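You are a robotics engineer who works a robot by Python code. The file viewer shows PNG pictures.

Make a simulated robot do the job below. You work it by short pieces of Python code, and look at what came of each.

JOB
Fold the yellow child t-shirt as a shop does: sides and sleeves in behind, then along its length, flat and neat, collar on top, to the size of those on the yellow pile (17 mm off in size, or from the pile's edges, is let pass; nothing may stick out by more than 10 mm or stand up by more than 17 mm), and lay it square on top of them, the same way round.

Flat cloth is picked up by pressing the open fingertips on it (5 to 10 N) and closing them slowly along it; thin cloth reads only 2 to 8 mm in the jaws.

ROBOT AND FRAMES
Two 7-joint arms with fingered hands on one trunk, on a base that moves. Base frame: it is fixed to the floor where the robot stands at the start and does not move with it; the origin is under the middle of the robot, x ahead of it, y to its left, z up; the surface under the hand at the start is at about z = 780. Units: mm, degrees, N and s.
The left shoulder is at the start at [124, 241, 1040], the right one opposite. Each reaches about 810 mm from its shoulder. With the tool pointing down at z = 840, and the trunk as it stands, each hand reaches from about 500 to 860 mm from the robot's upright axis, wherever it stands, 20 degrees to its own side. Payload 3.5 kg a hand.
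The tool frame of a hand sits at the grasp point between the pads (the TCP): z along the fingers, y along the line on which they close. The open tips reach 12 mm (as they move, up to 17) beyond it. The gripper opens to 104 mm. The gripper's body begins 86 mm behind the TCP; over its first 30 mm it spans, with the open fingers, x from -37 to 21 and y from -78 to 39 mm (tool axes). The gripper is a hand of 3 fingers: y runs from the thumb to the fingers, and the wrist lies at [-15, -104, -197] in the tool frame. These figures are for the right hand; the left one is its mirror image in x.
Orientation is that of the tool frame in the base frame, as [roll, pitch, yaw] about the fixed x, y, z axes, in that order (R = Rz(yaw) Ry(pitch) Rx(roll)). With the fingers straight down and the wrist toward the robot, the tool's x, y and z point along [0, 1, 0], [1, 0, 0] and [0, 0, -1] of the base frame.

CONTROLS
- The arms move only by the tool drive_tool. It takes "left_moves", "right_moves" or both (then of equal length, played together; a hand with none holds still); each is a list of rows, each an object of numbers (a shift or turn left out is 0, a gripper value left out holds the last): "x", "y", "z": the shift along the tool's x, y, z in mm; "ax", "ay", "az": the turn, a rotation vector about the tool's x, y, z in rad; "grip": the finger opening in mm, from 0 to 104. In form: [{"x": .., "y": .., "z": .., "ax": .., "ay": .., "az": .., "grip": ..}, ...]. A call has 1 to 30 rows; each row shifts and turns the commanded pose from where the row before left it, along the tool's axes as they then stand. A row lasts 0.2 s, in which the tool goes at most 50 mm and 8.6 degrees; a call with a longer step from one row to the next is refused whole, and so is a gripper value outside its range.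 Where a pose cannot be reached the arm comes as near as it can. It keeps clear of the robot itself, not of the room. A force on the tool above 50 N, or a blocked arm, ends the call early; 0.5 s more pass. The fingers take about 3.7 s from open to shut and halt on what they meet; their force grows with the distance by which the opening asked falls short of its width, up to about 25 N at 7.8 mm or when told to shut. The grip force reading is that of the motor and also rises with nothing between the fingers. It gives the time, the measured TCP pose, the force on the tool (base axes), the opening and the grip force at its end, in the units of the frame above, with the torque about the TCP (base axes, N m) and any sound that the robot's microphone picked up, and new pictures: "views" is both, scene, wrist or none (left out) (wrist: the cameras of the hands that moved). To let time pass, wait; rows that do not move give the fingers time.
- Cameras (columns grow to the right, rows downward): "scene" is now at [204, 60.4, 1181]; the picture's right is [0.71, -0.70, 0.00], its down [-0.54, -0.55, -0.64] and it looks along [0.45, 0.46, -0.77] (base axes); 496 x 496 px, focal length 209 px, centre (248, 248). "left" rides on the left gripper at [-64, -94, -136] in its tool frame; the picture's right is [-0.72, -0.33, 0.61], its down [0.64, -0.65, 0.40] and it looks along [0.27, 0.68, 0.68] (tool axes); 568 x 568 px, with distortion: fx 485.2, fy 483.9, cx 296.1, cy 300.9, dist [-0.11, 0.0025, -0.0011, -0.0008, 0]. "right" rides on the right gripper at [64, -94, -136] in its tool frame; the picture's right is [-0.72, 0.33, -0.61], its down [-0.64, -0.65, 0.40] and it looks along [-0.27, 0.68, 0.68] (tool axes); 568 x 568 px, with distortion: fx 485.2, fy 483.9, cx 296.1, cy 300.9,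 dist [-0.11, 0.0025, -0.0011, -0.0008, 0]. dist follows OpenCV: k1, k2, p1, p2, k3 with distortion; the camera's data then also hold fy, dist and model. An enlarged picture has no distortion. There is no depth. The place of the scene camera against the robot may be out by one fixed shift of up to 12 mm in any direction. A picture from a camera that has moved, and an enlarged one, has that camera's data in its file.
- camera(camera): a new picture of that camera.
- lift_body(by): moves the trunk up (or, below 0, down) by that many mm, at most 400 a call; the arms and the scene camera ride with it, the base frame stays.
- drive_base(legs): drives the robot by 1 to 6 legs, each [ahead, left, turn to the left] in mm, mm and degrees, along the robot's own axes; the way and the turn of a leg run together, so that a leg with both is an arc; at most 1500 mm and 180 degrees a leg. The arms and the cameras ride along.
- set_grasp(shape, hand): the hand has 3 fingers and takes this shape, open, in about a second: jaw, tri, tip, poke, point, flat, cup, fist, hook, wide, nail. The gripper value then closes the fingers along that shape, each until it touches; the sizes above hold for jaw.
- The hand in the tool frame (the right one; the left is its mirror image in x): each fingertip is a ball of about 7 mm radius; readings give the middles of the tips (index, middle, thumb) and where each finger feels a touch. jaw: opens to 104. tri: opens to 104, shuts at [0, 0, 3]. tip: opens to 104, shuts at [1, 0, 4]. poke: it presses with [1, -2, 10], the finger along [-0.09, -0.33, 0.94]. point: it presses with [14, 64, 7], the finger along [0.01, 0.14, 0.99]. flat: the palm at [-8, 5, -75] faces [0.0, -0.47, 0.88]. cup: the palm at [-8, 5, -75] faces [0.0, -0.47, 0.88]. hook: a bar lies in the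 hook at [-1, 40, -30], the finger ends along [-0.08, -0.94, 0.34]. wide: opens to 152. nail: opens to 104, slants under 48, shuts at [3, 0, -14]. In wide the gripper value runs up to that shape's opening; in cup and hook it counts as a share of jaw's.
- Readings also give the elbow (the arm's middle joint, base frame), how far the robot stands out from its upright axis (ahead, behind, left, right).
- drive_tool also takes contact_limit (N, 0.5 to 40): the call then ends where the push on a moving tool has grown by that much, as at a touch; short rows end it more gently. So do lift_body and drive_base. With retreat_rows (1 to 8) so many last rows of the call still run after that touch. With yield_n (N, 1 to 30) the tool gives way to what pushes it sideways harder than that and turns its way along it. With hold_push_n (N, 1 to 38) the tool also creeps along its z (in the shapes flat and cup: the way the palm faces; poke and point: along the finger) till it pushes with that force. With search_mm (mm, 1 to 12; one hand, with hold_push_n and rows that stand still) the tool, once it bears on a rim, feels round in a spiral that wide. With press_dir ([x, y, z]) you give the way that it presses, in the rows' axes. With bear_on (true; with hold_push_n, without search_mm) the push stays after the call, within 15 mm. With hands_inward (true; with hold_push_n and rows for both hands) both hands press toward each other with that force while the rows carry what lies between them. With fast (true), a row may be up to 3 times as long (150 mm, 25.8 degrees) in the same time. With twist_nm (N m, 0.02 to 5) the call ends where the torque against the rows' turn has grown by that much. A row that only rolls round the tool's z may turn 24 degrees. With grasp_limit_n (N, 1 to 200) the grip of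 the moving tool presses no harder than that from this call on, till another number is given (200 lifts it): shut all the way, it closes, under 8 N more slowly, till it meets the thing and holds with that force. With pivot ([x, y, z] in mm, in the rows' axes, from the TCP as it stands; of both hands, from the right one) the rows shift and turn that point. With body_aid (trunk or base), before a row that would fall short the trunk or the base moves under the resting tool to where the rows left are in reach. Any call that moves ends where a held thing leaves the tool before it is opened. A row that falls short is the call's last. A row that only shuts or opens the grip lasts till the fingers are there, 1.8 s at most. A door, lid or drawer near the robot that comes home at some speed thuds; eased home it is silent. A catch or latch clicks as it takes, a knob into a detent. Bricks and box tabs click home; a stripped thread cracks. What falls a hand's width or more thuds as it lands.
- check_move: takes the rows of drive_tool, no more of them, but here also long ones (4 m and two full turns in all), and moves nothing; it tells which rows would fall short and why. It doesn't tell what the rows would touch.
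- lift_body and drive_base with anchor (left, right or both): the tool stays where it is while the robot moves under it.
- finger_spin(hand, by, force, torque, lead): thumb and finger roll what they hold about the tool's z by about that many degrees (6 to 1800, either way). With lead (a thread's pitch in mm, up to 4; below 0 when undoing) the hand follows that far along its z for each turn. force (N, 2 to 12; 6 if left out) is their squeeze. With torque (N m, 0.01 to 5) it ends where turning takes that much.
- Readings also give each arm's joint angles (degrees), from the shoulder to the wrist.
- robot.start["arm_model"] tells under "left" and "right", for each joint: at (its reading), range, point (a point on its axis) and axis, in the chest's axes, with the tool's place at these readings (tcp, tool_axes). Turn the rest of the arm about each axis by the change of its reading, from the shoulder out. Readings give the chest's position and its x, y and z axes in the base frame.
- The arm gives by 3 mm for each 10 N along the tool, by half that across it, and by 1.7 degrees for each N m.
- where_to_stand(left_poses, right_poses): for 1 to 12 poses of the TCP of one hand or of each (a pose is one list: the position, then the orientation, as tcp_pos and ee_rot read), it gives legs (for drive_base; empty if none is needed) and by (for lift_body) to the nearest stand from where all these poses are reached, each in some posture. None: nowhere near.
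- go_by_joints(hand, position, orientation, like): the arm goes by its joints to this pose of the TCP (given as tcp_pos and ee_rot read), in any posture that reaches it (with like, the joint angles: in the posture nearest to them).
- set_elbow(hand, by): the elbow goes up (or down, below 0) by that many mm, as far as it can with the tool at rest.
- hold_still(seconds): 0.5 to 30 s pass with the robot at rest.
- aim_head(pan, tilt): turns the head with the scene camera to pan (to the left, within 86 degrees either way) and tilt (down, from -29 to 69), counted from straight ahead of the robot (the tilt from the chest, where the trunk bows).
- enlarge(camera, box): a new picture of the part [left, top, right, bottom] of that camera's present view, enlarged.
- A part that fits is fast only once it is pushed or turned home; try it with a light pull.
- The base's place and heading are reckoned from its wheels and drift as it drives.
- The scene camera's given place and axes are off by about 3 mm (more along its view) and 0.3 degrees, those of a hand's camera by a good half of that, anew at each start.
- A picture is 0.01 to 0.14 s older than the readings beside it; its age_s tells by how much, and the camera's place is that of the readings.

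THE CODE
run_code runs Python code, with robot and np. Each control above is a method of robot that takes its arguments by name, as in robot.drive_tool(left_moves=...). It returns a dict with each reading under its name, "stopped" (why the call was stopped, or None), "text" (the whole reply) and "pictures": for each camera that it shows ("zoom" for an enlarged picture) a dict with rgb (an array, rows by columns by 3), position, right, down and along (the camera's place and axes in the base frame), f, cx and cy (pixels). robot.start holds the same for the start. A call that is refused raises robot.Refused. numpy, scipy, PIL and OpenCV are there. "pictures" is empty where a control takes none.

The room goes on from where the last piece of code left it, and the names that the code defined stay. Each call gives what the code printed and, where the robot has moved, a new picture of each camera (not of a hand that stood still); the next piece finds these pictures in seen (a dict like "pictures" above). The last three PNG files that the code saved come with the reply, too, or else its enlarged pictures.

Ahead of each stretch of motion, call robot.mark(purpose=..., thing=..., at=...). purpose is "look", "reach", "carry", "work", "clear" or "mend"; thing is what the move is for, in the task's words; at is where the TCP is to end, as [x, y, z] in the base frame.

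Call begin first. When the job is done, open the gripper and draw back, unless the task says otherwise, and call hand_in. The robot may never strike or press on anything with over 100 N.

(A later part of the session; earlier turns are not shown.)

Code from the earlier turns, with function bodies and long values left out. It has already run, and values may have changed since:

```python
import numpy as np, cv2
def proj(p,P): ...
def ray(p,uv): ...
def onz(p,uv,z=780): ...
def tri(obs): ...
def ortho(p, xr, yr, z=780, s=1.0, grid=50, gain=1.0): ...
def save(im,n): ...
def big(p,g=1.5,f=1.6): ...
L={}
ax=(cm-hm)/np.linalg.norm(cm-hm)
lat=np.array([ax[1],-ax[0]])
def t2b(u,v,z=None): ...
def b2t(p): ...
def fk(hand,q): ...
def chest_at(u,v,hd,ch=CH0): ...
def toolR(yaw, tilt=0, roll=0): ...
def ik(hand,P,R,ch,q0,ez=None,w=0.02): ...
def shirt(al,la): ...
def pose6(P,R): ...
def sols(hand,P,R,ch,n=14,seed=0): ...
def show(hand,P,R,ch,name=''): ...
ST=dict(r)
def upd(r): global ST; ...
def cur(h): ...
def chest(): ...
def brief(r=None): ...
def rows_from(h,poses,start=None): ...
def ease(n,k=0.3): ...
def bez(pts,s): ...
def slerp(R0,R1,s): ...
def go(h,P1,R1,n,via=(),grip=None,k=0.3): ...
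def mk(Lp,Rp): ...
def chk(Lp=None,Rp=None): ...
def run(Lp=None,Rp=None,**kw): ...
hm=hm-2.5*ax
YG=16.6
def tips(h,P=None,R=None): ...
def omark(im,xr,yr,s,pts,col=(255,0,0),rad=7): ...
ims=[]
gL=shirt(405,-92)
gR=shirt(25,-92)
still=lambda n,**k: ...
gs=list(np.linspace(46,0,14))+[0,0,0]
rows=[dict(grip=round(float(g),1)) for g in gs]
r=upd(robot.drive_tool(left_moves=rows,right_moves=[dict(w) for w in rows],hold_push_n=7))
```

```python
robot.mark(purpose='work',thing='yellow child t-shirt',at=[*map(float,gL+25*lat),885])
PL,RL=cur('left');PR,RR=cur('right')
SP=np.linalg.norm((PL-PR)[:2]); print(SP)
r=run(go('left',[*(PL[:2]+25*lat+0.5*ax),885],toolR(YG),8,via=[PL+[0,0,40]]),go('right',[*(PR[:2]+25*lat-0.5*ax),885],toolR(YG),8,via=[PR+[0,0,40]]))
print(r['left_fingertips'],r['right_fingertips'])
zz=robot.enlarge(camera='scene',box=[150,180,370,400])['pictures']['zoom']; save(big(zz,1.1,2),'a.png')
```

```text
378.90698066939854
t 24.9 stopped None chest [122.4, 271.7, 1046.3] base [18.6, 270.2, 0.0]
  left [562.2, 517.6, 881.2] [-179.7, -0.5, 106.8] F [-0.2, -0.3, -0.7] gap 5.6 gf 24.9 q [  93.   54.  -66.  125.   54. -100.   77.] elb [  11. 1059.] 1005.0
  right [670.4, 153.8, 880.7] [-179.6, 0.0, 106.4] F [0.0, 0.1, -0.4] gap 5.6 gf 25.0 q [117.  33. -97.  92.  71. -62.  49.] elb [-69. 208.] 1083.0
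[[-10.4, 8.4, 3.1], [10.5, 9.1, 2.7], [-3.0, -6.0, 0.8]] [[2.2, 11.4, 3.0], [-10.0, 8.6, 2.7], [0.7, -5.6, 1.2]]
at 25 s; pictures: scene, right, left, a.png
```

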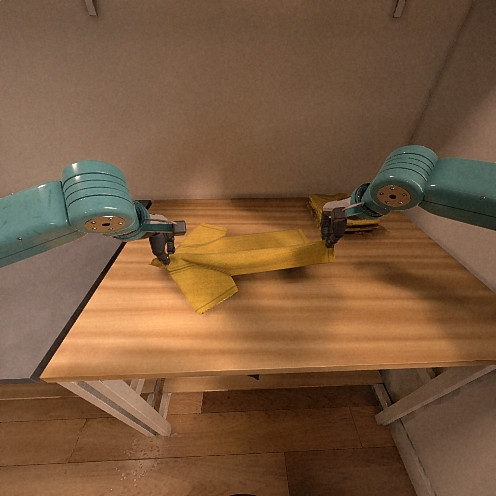

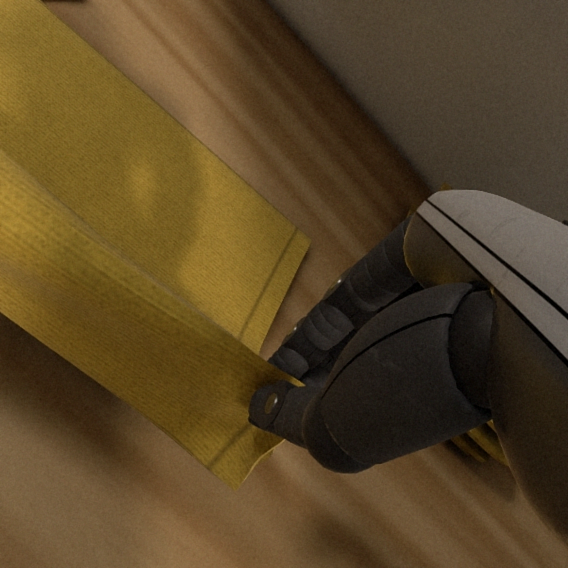

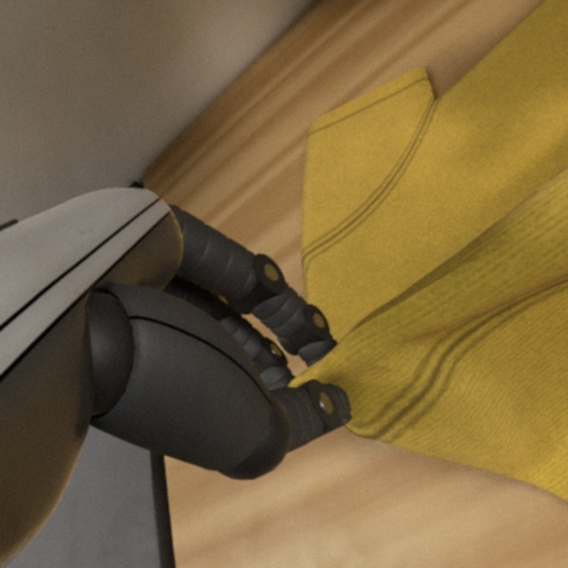

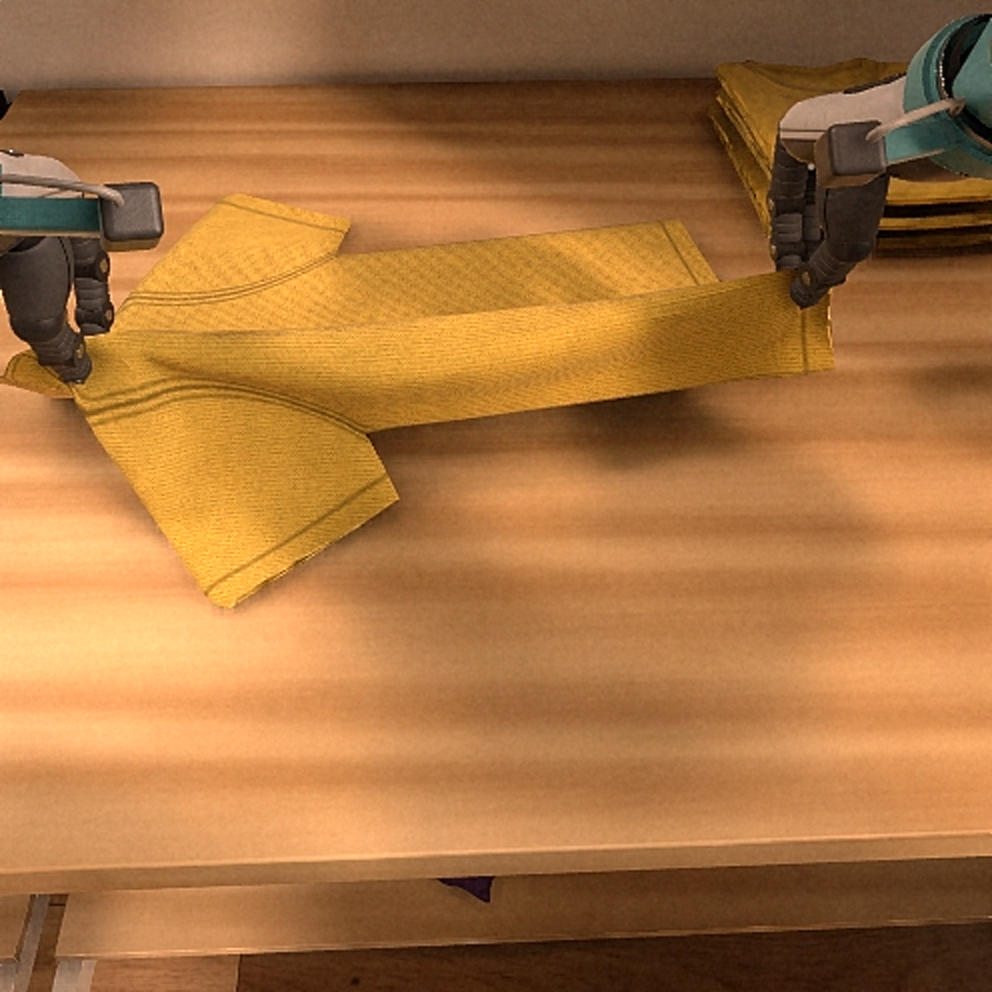

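```python
PHI=74+9.9
CS=t2b(345,720); AS=np.array([np.cos(np.radians(PHI)),np.sin(np.radians(PHI))]); LS=np.array([AS[1],-AS[0]])
def pairstate():
    PL,RL=cur('left');PR,RR=cur('right'); d=(PL-PR)[:2]
    return (PL+PR)/2,np.degrees(np.arctan2(d[1],d[0])),np.linalg.norm(d)
def pair(M,ang,sp,tilt,grip=None,splay=0,roll=0):
    a=np.array([np.cos(np.radians(ang)),np.sin(np.radians(ang)),0]); M=np.asarray(M,float)
    return (M+a*sp/2,toolR(ang-90-splay,tilt,-roll),grip),(M-a*sp/2,toolR(ang-90+splay,tilt,roll),grip)
def Mz(x,h): return np.array([*(CS-10*AS+x*LS),780+h])
M0,a0,sp0=pairstate(); print(M0,a0,sp0)
SP=380.5
ps=[pair(bez([M0,M0+[25,15,170],Mz(-112,362)],s),a0+(PHI-a0)*s,sp0+(SP-sp0)*s,22*s) for s in ease(18,0.35)]
Lp,Rp=zip(*ps); chk(Lp,Rp)
# test the later rows too
ps2=[pair(Mz(115,178),PHI,SP,35),pair(Mz(-70,25),PHI,SP,35)]
print(robot.check_move(**mk([Lp[-1]]+[p[0] for p in ps2],[Rp[-1]]+[p[1] for p in ps2]))['text'])
```

```text
[616.3 335.7 881. ] 106.56332859345795 379.5493116842659
left_moves max step 23.9 mm 2.3 deg
right_moves max step 22.7 mm 2.3 deg
every row is in reach
left fingertips at the last pose, as now bent (base frame): [[642.0, 645.0, 1141.0], [643.0, 666.0, 1141.0], [628.0, 654.0, 1138.0]]
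right fingertips at the last pose, as now bent (base frame): [[604.0, 276.0, 1143.0], [600.0, 264.0, 1142.0], [588.0, 276.0, 1139.0]]
every row is in reach
left fingertips at the last pose, as now bent (base frame): [[682.0, 639.0, 807.0], [683.0, 660.0, 806.0], [669.0, 647.0, 800.0]]
right fingertips at the last pose, as now bent (base frame): [[645.0, 271.0, 809.0], [641.0, 260.0, 807.0], [631.0, 272.0, 801.0]]
at 25 s; pictures: scene
```

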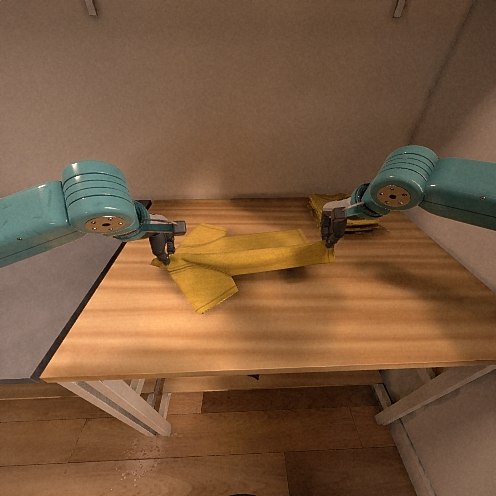

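```python
robot.mark(purpose='work',thing='yellow child t-shirt',at=[*map(float,Lp[-1][0])])
r=run(Lp,Rp)
print(r['left_fingertips'],r['right_fingertips'])
zz=robot.enlarge(camera='scene',box=[70,100,410,440])['pictures']['zoom']; save(big(zz,1.1,2),'a.png')
```

```text
t 29.3 stopped None chest [122.8, 271.7, 1045.3] base [18.7, 270.2, 0.0]
  left [633.6, 656.3, 1140.8] [158.4, 0.2, 83.9] F [-0.4, -0.2, -0.4] gap 5.6 gf 24.9 q [114.  63. -49.  92.  74. -83.  19.] elb [ -25. 1095.] 1078.0
  right [591.9, 276.6, 1141.1] [158.1, -0.2, 84.1] F [-0.2, -0.2, -0.2] gap 5.6 gf 25.1 q [146.  10. -88.  91.  70. -94.  84.] elb [-79. 331.] 1233.0
[[-10.4, 8.4, 3.1], [10.5, 9.1, 2.7], [-3.0, -6.0, 0.8]] [[1.5, 10.8, 3.0], [-10.0, 7.1, 2.5], [-0.7, -5.1, 1.2]]
at 30 s; pictures: scene, right, left, a.png
```

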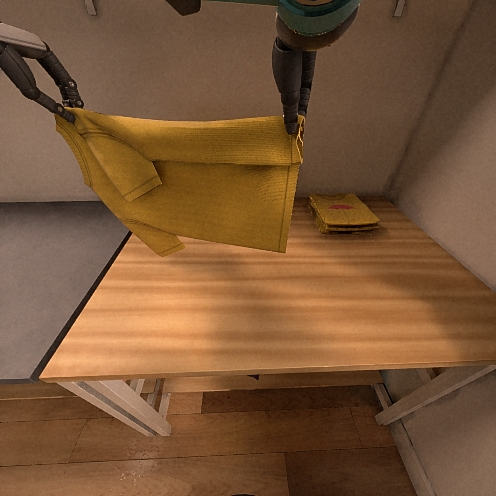

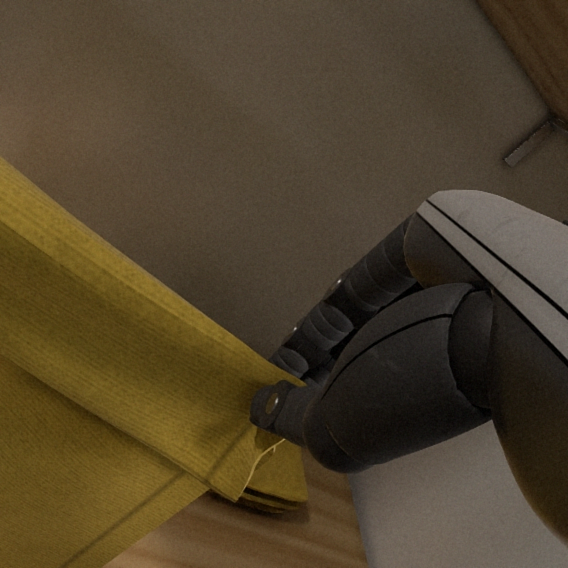

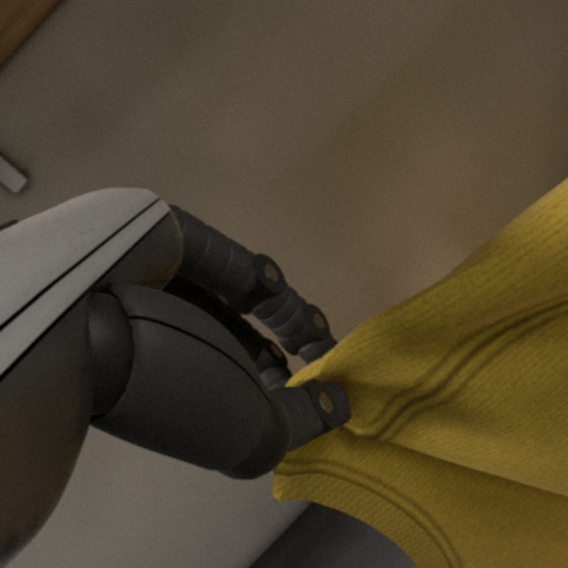

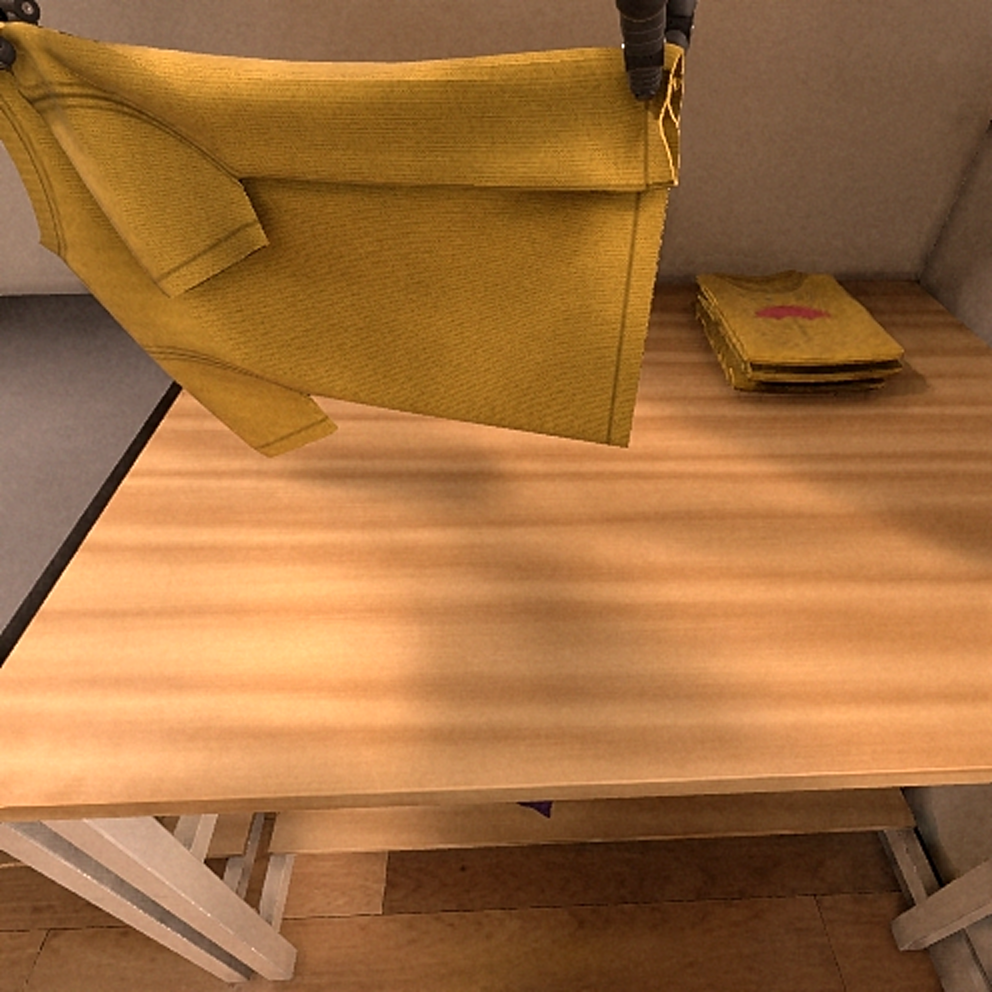

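```python
def sc(p): 
    d=np.asarray(p)[:2]-CS; return np.array([d@AS,d@LS,p[2]-780])
def onplane(p,uv,x):
    o,d=ray(p,uv); t=(x-(o[:2]-CS)@LS)/(d[:2]@LS); return o+t*d
for n,uv in dict(tip1=(270,457),under1=(338,430),pit1=(310,396),hem1=(629,447),tip2=(172,297),under2=(268,243),pit2=(240,180),hem2=(678,185),midcrest=(340,63)).items():
    print(n,[sc(onplane(zz,np.array(uv)/2,x)) for x in(-125,-105,-85)])
print(sc(cur('left')[0]),sc(cur('right')[0]))
X,e=tri([(zz,np.array((678,185))/2),(seen['right'],(236,502))]);print(sc(X),e)
```

```text
tip1 [array([  70.9, -125. ,   64.7]), array([  89.5, -105. ,   42.9]), array([108.1, -85. ,  21. ])]
under1 [array([  -1.8, -125. ,  109.4]), array([  12.3, -105. ,   90.3]), array([ 26.4, -85. ,  71.3])]
pit1 [array([  15.1, -125. ,  139.6]), array([  30.2, -105. ,  122.4]), array([ 45.3, -85. , 105.2])]
hem1 [array([-225.5, -125. ,  139.4]), array([-225.4, -105. ,  122.2]), array([-225.2,  -85. ,  105. ])]
tip2 [array([ 105.6, -125. ,  210.7]), array([ 126.4, -105. ,  197.9]), array([147.1, -85. , 185.1])]
under2 [array([  15. , -125. ,  259.7]), array([  30.1, -105. ,  249.9]), array([ 45.2, -85. , 240.2])]
pit2 [array([  22.3, -125. ,  297.6]), array([  37.9, -105. ,  290.2]), array([ 53.4, -85. , 282.8])]
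hem2 [array([-229.7, -125. ,  314.6]), array([-229.8, -105. ,  308.2]), array([-229.9,  -85. ,  301.9])]
midcrest [array([ -55.4, -125. ,  360.6]), array([ -44.6, -105. ,  357.1]), array([-33.9, -85. , 353.7])]
[ 181.4 -111.   360.8] [-200.5 -112.1  361.1]
[-228.1 -113.   309.2] [2.2701685440278836, 2.2701685440278414]
at 30 s; pictures: none, as the robot has not moved
```

```python
SP=382.5
M0,a0,sp0=pairstate()
ps=[pair(bez([M0,Mz(-42,325),Mz(103,185)],s),PHI,sp0+(SP-sp0)*min(1,3*s),22+8*s) for s in ease(18,0.25)]
Lp,Rp=zip(*ps)
robot.mark(purpose='work',thing='yellow child t-shirt',at=[*map(float,Lp[-1][0])])
r=run(Lp,Rp)
zz=robot.enlarge(camera='scene',box=[100,130,340,370])['pictures']['zoom']; save(big(zz,1.1,2),'a.png')
```

```text
t 33.9 stopped None chest [122.9, 271.7, 1045.5] base [18.7, 270.2, 0.0]
  left [847.5, 632.3, 965.8] [150.0, -0.2, 83.7] F [-0.8, 0.0, 0.2] gap 4.2 gf 24.5 q [ 96.  38. -53.  54.  61. -41.   3.] elb [ 55. 992.] 1009.0
  right [806.4, 251.5, 966.2] [149.9, 0.0, 83.5] F [0.1, 0.3, -0.3] gap 5.4 gf 25.3 q [ 121.    3. -106.   61.   43.  -62.   85.] elb [-11. 356.] 1106.0
at 34 s; pictures: scene, right, left, a.png
```

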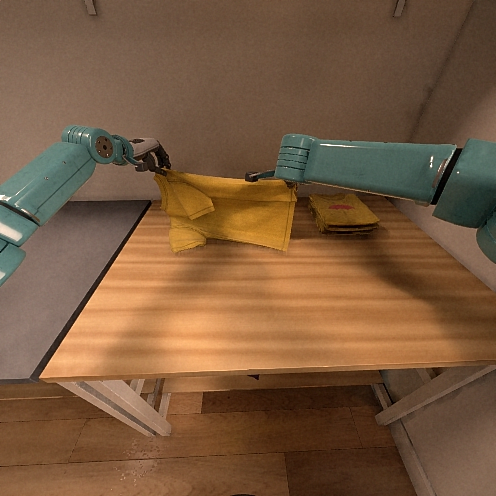

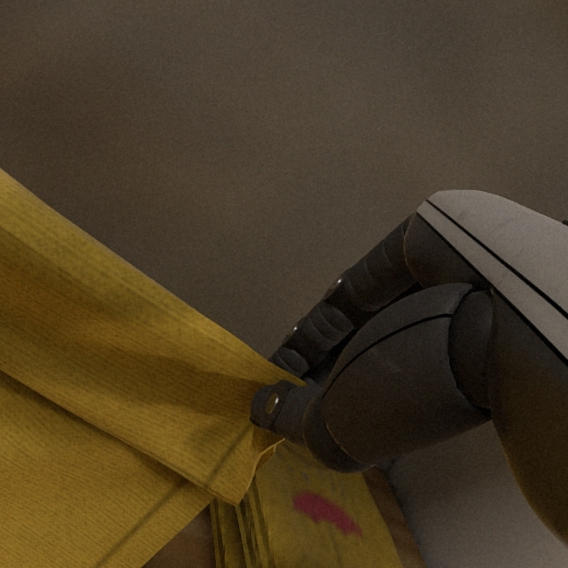

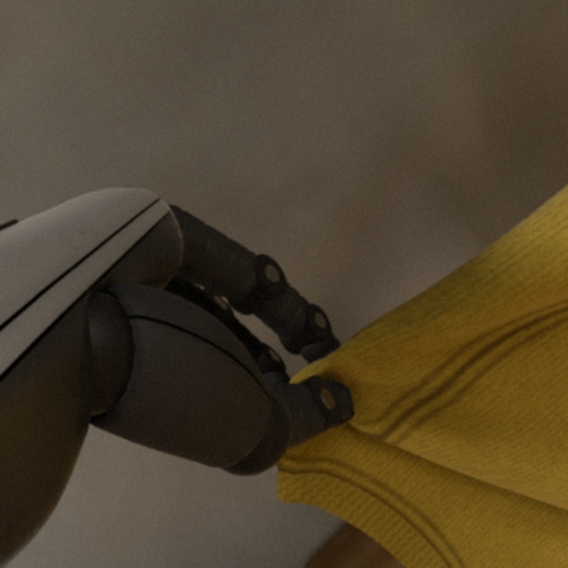

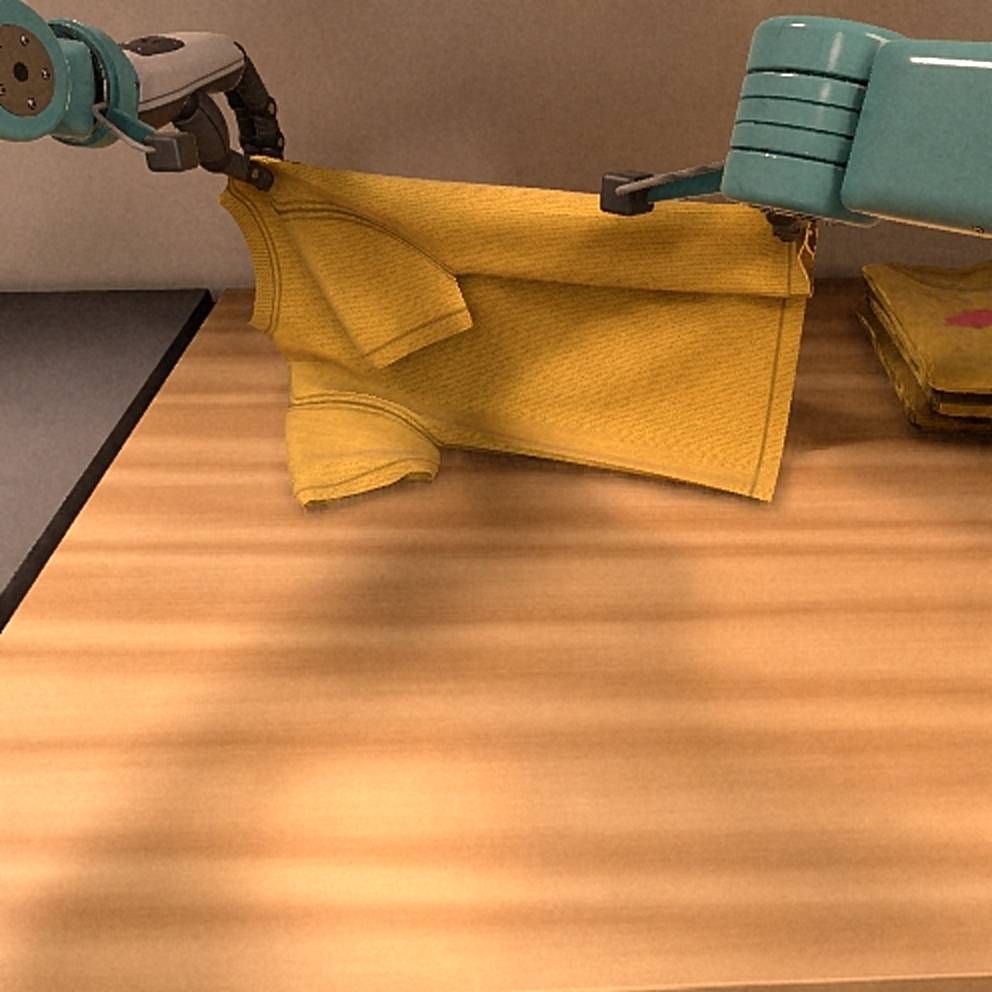

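```python
zy=robot.enlarge(camera='scene',box=[150,180,240,270])['pictures']['zoom']; save(big(zy,1.1,2),'a.png')
for n,uv in dict(tip1=(306,507),tip1b=(295,494),under1=(437,478),pit1=(440,448),mid=(600,472),hem1=(772,502),sh1=(289,405)).items():
    print(n,[sc(onz(zz,np.array(uv)/2,z)) for z in(783,790)])
for n,uv in dict(tip2=(375,367),under2=(472,327),pit2=(455,277),hem2=(811,296),colF=(249,325)).items():
    print(n,[sc(onplane(zz,np.array(uv)/2,x)) for x in(80,100,120)])
print(ST['left_fingertips'],ST['right_fingertips'])
```

```text
tip1 [array([ 99.9, -44.3,   3. ]), array([ 94.4, -51.1,  10. ])]
tip1b [array([115.1, -33.2,   3. ]), array([109.3, -40.2,  10. ])]
under1 [array([20.9,  9.4,  3. ]), array([16.7,  1.7, 10. ])]
pit1 [array([33.1, 44.6,  3. ]), array([28.7, 36.3, 10. ])]
mid [array([-96.4,  46. ,   3. ]), array([-98.7,  37.7,  10. ])]
hem1 [array([-226.8,   42.7,    3. ]), array([-226.8,   34.4,   10. ])]
sh1 [array([179. ,  69.4,   3. ]), array([172.1,  60.6,  10. ])]
tip2 [array([97.5, 80. , 46.1]), array([109.9, 100. ,  32.1]), array([122.2, 120. ,  18. ])]
under2 [array([ 9.9, 80. , 94.2]), array([ 18.9, 100. ,  82. ]), array([ 28. , 120. ,  69.7])]
pit2 [array([ 18.5,  80. , 133.5]), array([ 27.9, 100. , 122.7]), array([ 37.2, 120. , 112. ])]
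hem2 [array([-230.8,   80. ,  149.9]), array([-230.9,  100. ,  139.8]), array([-231. ,  120. ,  129.7])]
colF [array([203. ,  80. ,  69.6]), array([219.4, 100. ,  56.4]), array([235.7, 120. ,  43.2])]
[[-3.3, 10.5, 3.0], [12.6, 6.6, 1.9], [-0.6, -5.1, 0.2]] [[1.5, 10.8, 3.0], [-10.0, 7.1, 2.5], [-0.7, -5.1, 1.2]]
at 35 s; pictures: a.png
```

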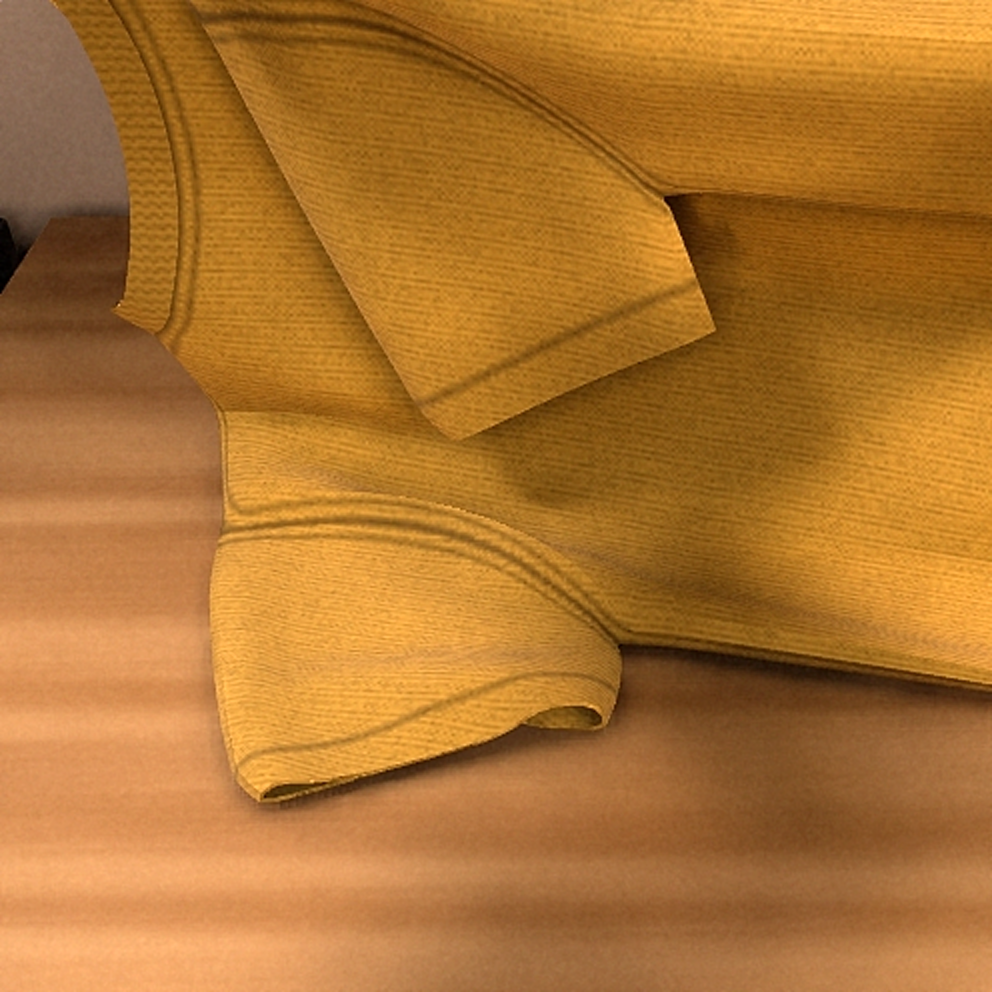

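```python
M0,a0,sp0=pairstate()
ps=[pair(bez([M0,Mz(96,150),Mz(20,105),Mz(-42,24)],s),PHI,sp0+(381-sp0)*min(1,3*s),30+5*s) for s in ease(20,0.25)]
Lp,Rp=zip(*ps)
robot.mark(purpose='work',thing='yellow child t-shirt',at=[*map(float,Lp[-1][0])])
r=run(Lp,Rp)
zz=robot.enlarge(camera='scene',box=[120,150,340,370])['pictures']['zoom']; save(big(zz,1.1,2),'a.png')
def sortho(p,al=(-260,260),la=(-130,170),z=786,s=2.0,gain=1.1,C=None,A=None,grid=50):
    C=CS if C is None else C; A=AS if A is None else A; Lv=np.array([A[1],-A[0]])
    aa=np.arange(al[1],al[0],-1/s); ll=np.arange(la[1],la[0],-1/s)
    LL,AA=np.meshgrid(ll,aa,indexing='ij')
    P=np.concatenate([C+AA[...,None]*A+LL[...,None]*Lv,np.full(AA.shape+(1,),z)],-1)
    uv=np.nan_to_num(proj(p,P),nan=-10).astype(np.float32)
    im=np.clip(cv2.remap(np.ascontiguousarray(p['rgb']).astype(np.uint8),uv[...,0],uv[...,1],cv2.INTER_CUBIC)*gain,0,255).astype(np.uint8)
    ov=im.copy()
    for x in range(int(np.ceil(la[0]/grid))*grid,int(la[1]),grid):
        rr=int(round((la[1]-x)*s)); cv2.line(ov,(0,rr),(im.shape[1],rr),(0,255,255),1)
        for m in(im,ov): cv2.putText(m,str(x),(2,rr-2),0,0.4,(255,255,255),1)
    for y in range(int(np.ceil(al[0]/grid))*grid,int(al[1]),grid):
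        c=int(round((al[1]-y)*s)); cv2.line(ov,(c,0),(c,im.shape[0]),(0,255,255),1)
        for m in(im,ov): cv2.putText(m,str(y),(c+2,12),0,0.4,(255,255,255),1)
    return cv2.addWeighted(im,0.7,ov,0.3,0)
save(sortho(zz,z=788),'b.png')
```

```text
t 39.4 stopped None chest [122.7, 271.8, 1045.9] base [18.7, 270.2, 0.0]
  left [702.0, 647.3, 803.7] [144.8, 0.1, 83.8] F [0.0, 0.1, 0.7] gap 2.8 gf 24.9 q [ 48.  63. -39.  98.  21. -24.  49.] elb [ -78. 1107.] 922.0
  right [661.8, 268.1, 804.2] [145.1, 0.2, 84.0] F [0.1, -0.1, 0.1] gap 5.2 gf 25.5 q [ 106.    7. -115.   98.   16.  -90.  116.] elb [ -8. 332.] 1025.0
at 40 s; pictures: scene, right, left, a.png, b.png
```

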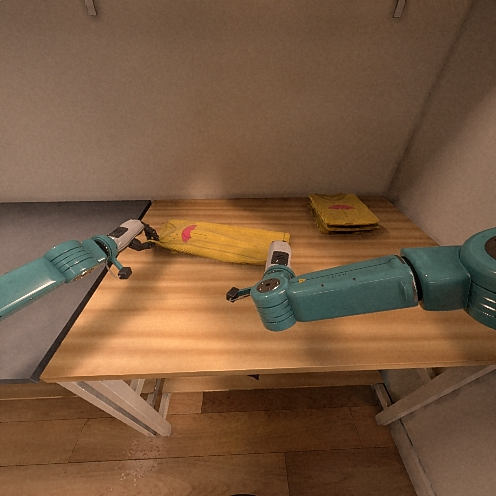

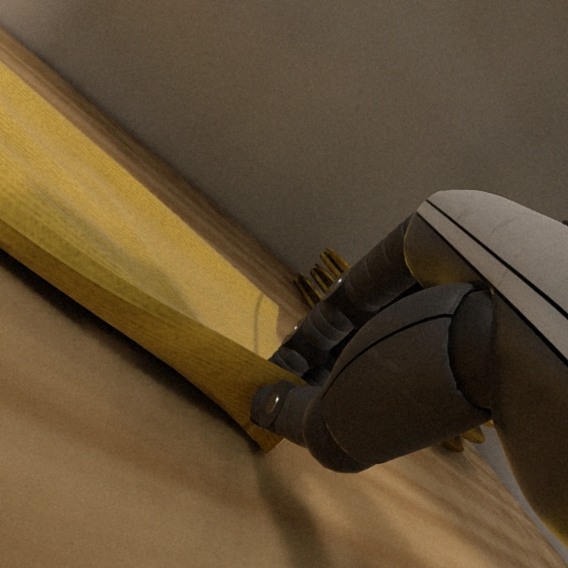

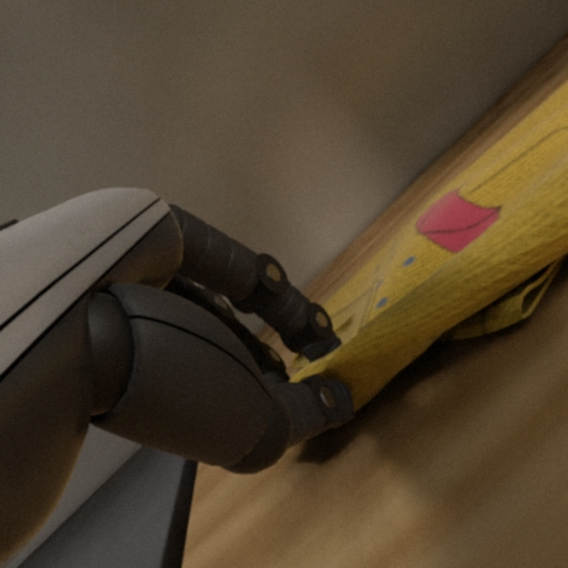

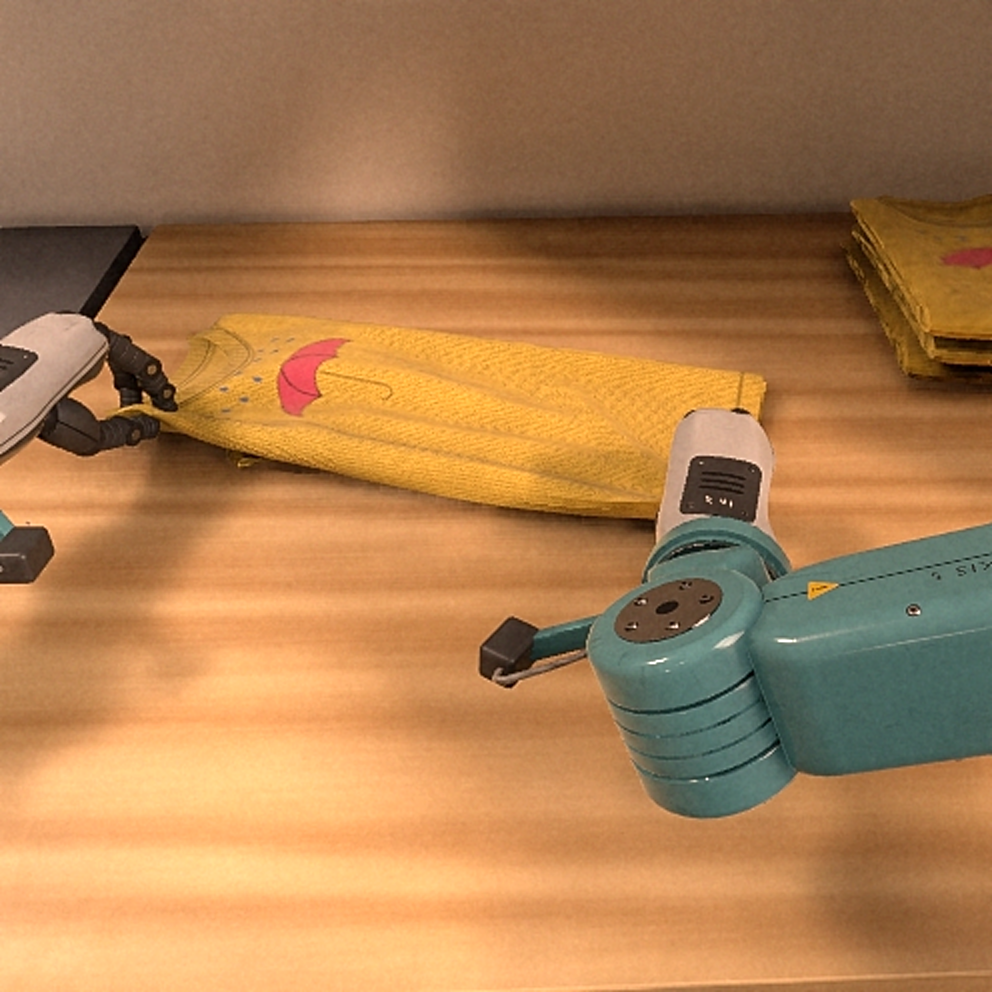

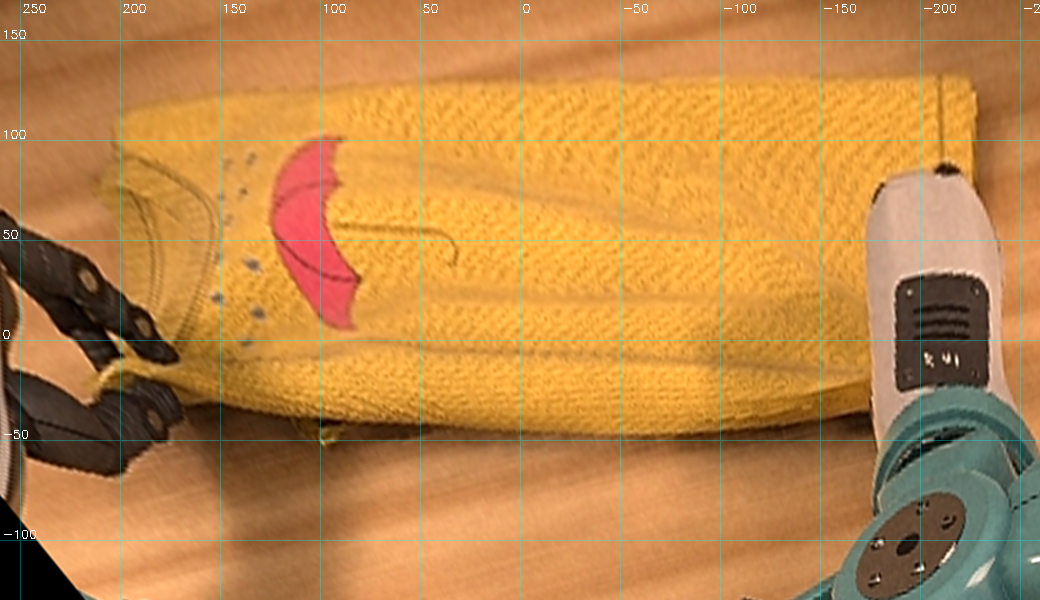

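```python
zl=robot.enlarge(camera='left',box=[290,130,568,408])['pictures']['zoom']; save(big(zl,1.7,1.7),'a.png')
zy=robot.enlarge(camera='scene',box=[140,195,230,285])['pictures']['zoom']; save(big(zy,1.1,2),'b.png')
zr=robot.enlarge(camera='right',box=[0,130,340,470])['pictures']['zoom']; save(big(zr,1.5,1.7),'c.png')
print(sc(zl['position']),sc(zr['position']),sc(zy['position']),ST['left_fingertips'])
```

```text
[ 116.3 -197.3   80.2] [-137.8 -196.8   81.9] [-228.4 -447.1  416.9] [[-11.4, 9.6, 4.5], [12.6, 6.6, 1.9], [-5.7, -5.1, 1.6]]
at 40 s; pictures: a.png, b.png, c.png
```

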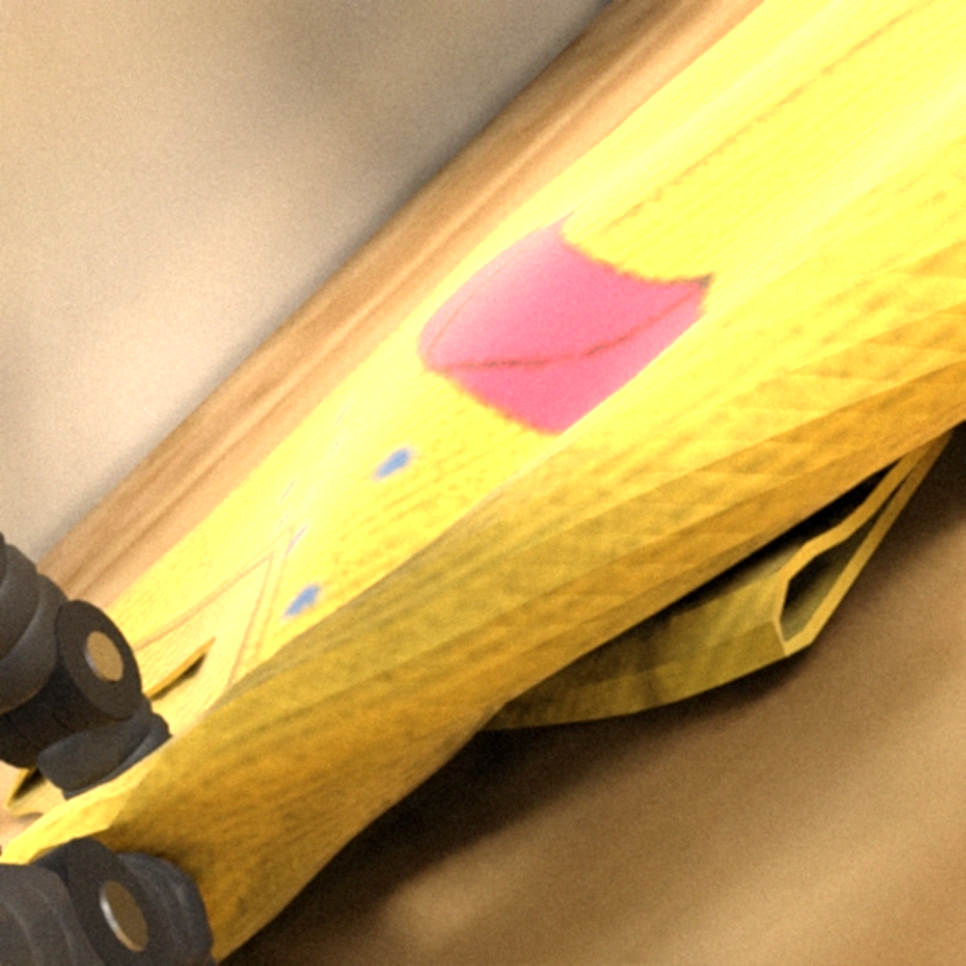

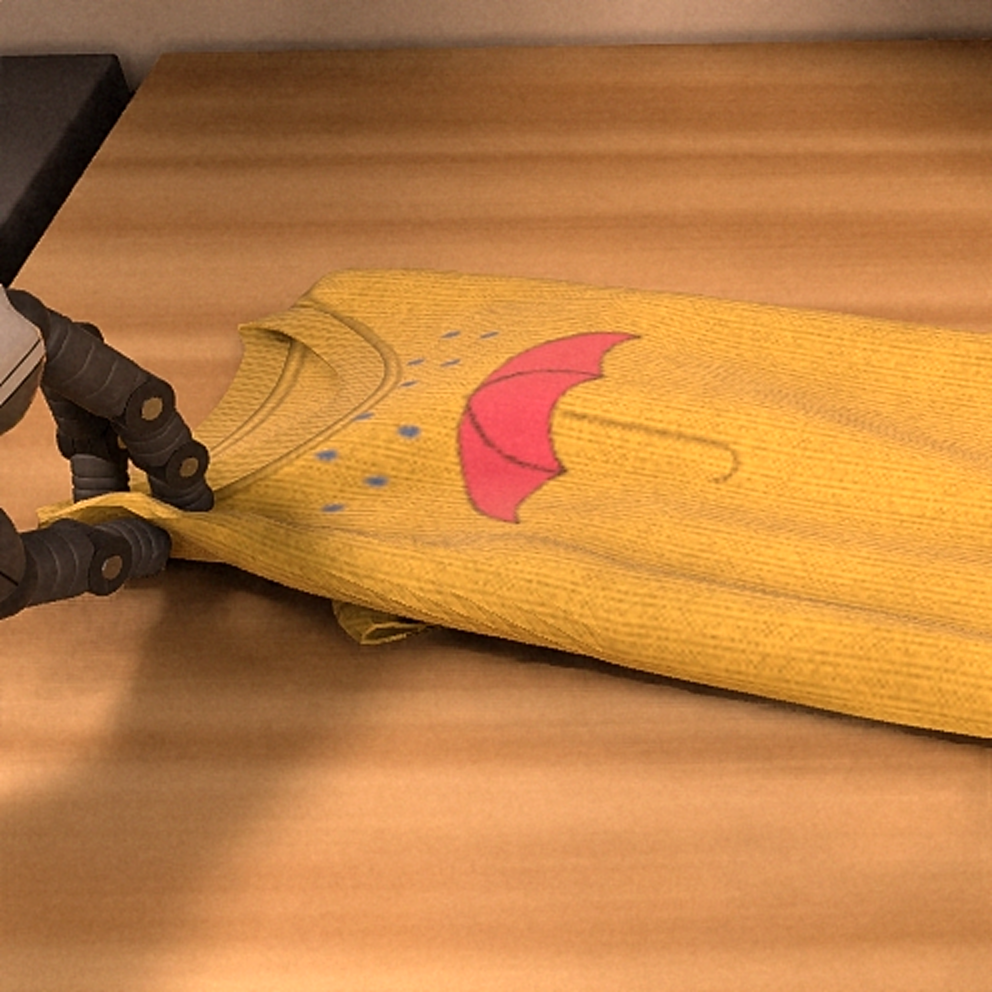

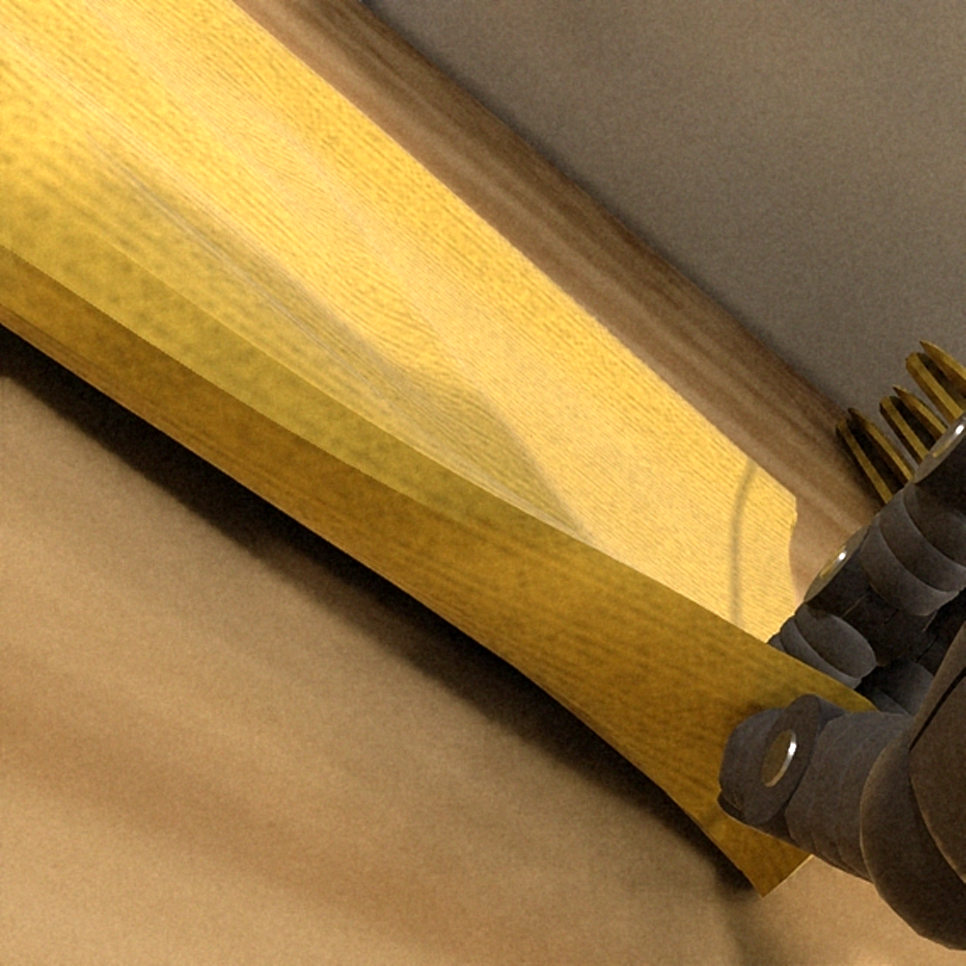

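```python
for n,a,b in [('rib',(708,280),(566,470)),('apex',(432,368),(466,411)),('drop1',(395,463),(409,431)),('drop2',(303,600),(327,455)),('tip',(786,655),(362,644)),('cusp',(565,215),(560,398))]:
    X,e=tri([(zl,np.array(a)/1.7),(zy,np.array(b)/2)]);print(n,sc(X),np.round(e,1))
X,e=tri([(zr,np.array((795,495))/1.7),(zz,np.array((765,378))/2)]);print('hem far',sc(X),e)
X,e=tri([(zr,np.array((753,458))/1.7),(zz,np.array((741,372))/2)]);print('hemline far',sc(X),e)
```

```text
rib [78.8 30.2  9.9] [1.4 1.4]
apex [112.3  35.8  23.1] [3.2 3.2]
drop1 [125.4  25.8  19.4] [2. 2.]
drop2 [146.   13.5  16.1] [2.3 2.3]
tip [107.3 -41.4  -3. ] [0.8 0.8]
cusp [84.9 43.8 26.1] [2.3 2.3]
hem far [-224.   122.7   14.2] [3.575271098902583, 3.5752710989027983]
hemline far [-207.8  123.2   14.9] [1.9258741811617157, 1.9258741811615647]
at 40 s; pictures: none, as the robot has not moved
```

```python
PL,RL=cur('left');PR,RR=cur('right')
L3=np.array([*LS,0]);A3=np.array([*AS,0]);Z3v=np.array([0,0,1.])
tL=PL-20*L3-1.0*A3-1*Z3v; tR=PR-5*L3-1*Z3v
robot.mark(purpose='work',thing='yellow child t-shirt',at=[*map(float,tL)])
r=run(go('left',tL,RL,6),go('right',tR,RR,6))
zz=robot.enlarge(camera='scene',box=[135,165,305,335])['pictures']['zoom']
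zl=robot.enlarge(camera='left',box=[290,130,568,408])['pictures']['zoom']; save(big(zl,1.0,1.7),'a.png')
zy=robot.enlarge(camera='scene',box=[140,195,230,285])['pictures']['zoom']; save(big(zy,1.1,2),'b.png')
save(sortho(zz,z=790),'c.png')
```

```text
t 41.0 stopped None chest [122.5, 271.8, 1045.9] base [18.6, 270.2, 0.0]
  left [682.1, 648.3, 802.6] [144.8, 0.1, 83.8] F [0.2, 0.1, 0.3] gap 2.8 gf 24.9 q [ 42.  66. -35. 102.  18. -25.  53.] elb [ -94. 1117.] 925.0
  right [656.8, 268.8, 802.9] [145.1, 0.2, 84.0] F [0.0, 0.0, 0.3] gap 5.2 gf 25.0 q [ 106.    7. -115.   99.   15.  -90.  116.] elb [ -8. 333.] 1023.9
at 41 s; pictures: scene, right, left, a.png, b.png, c.png
```

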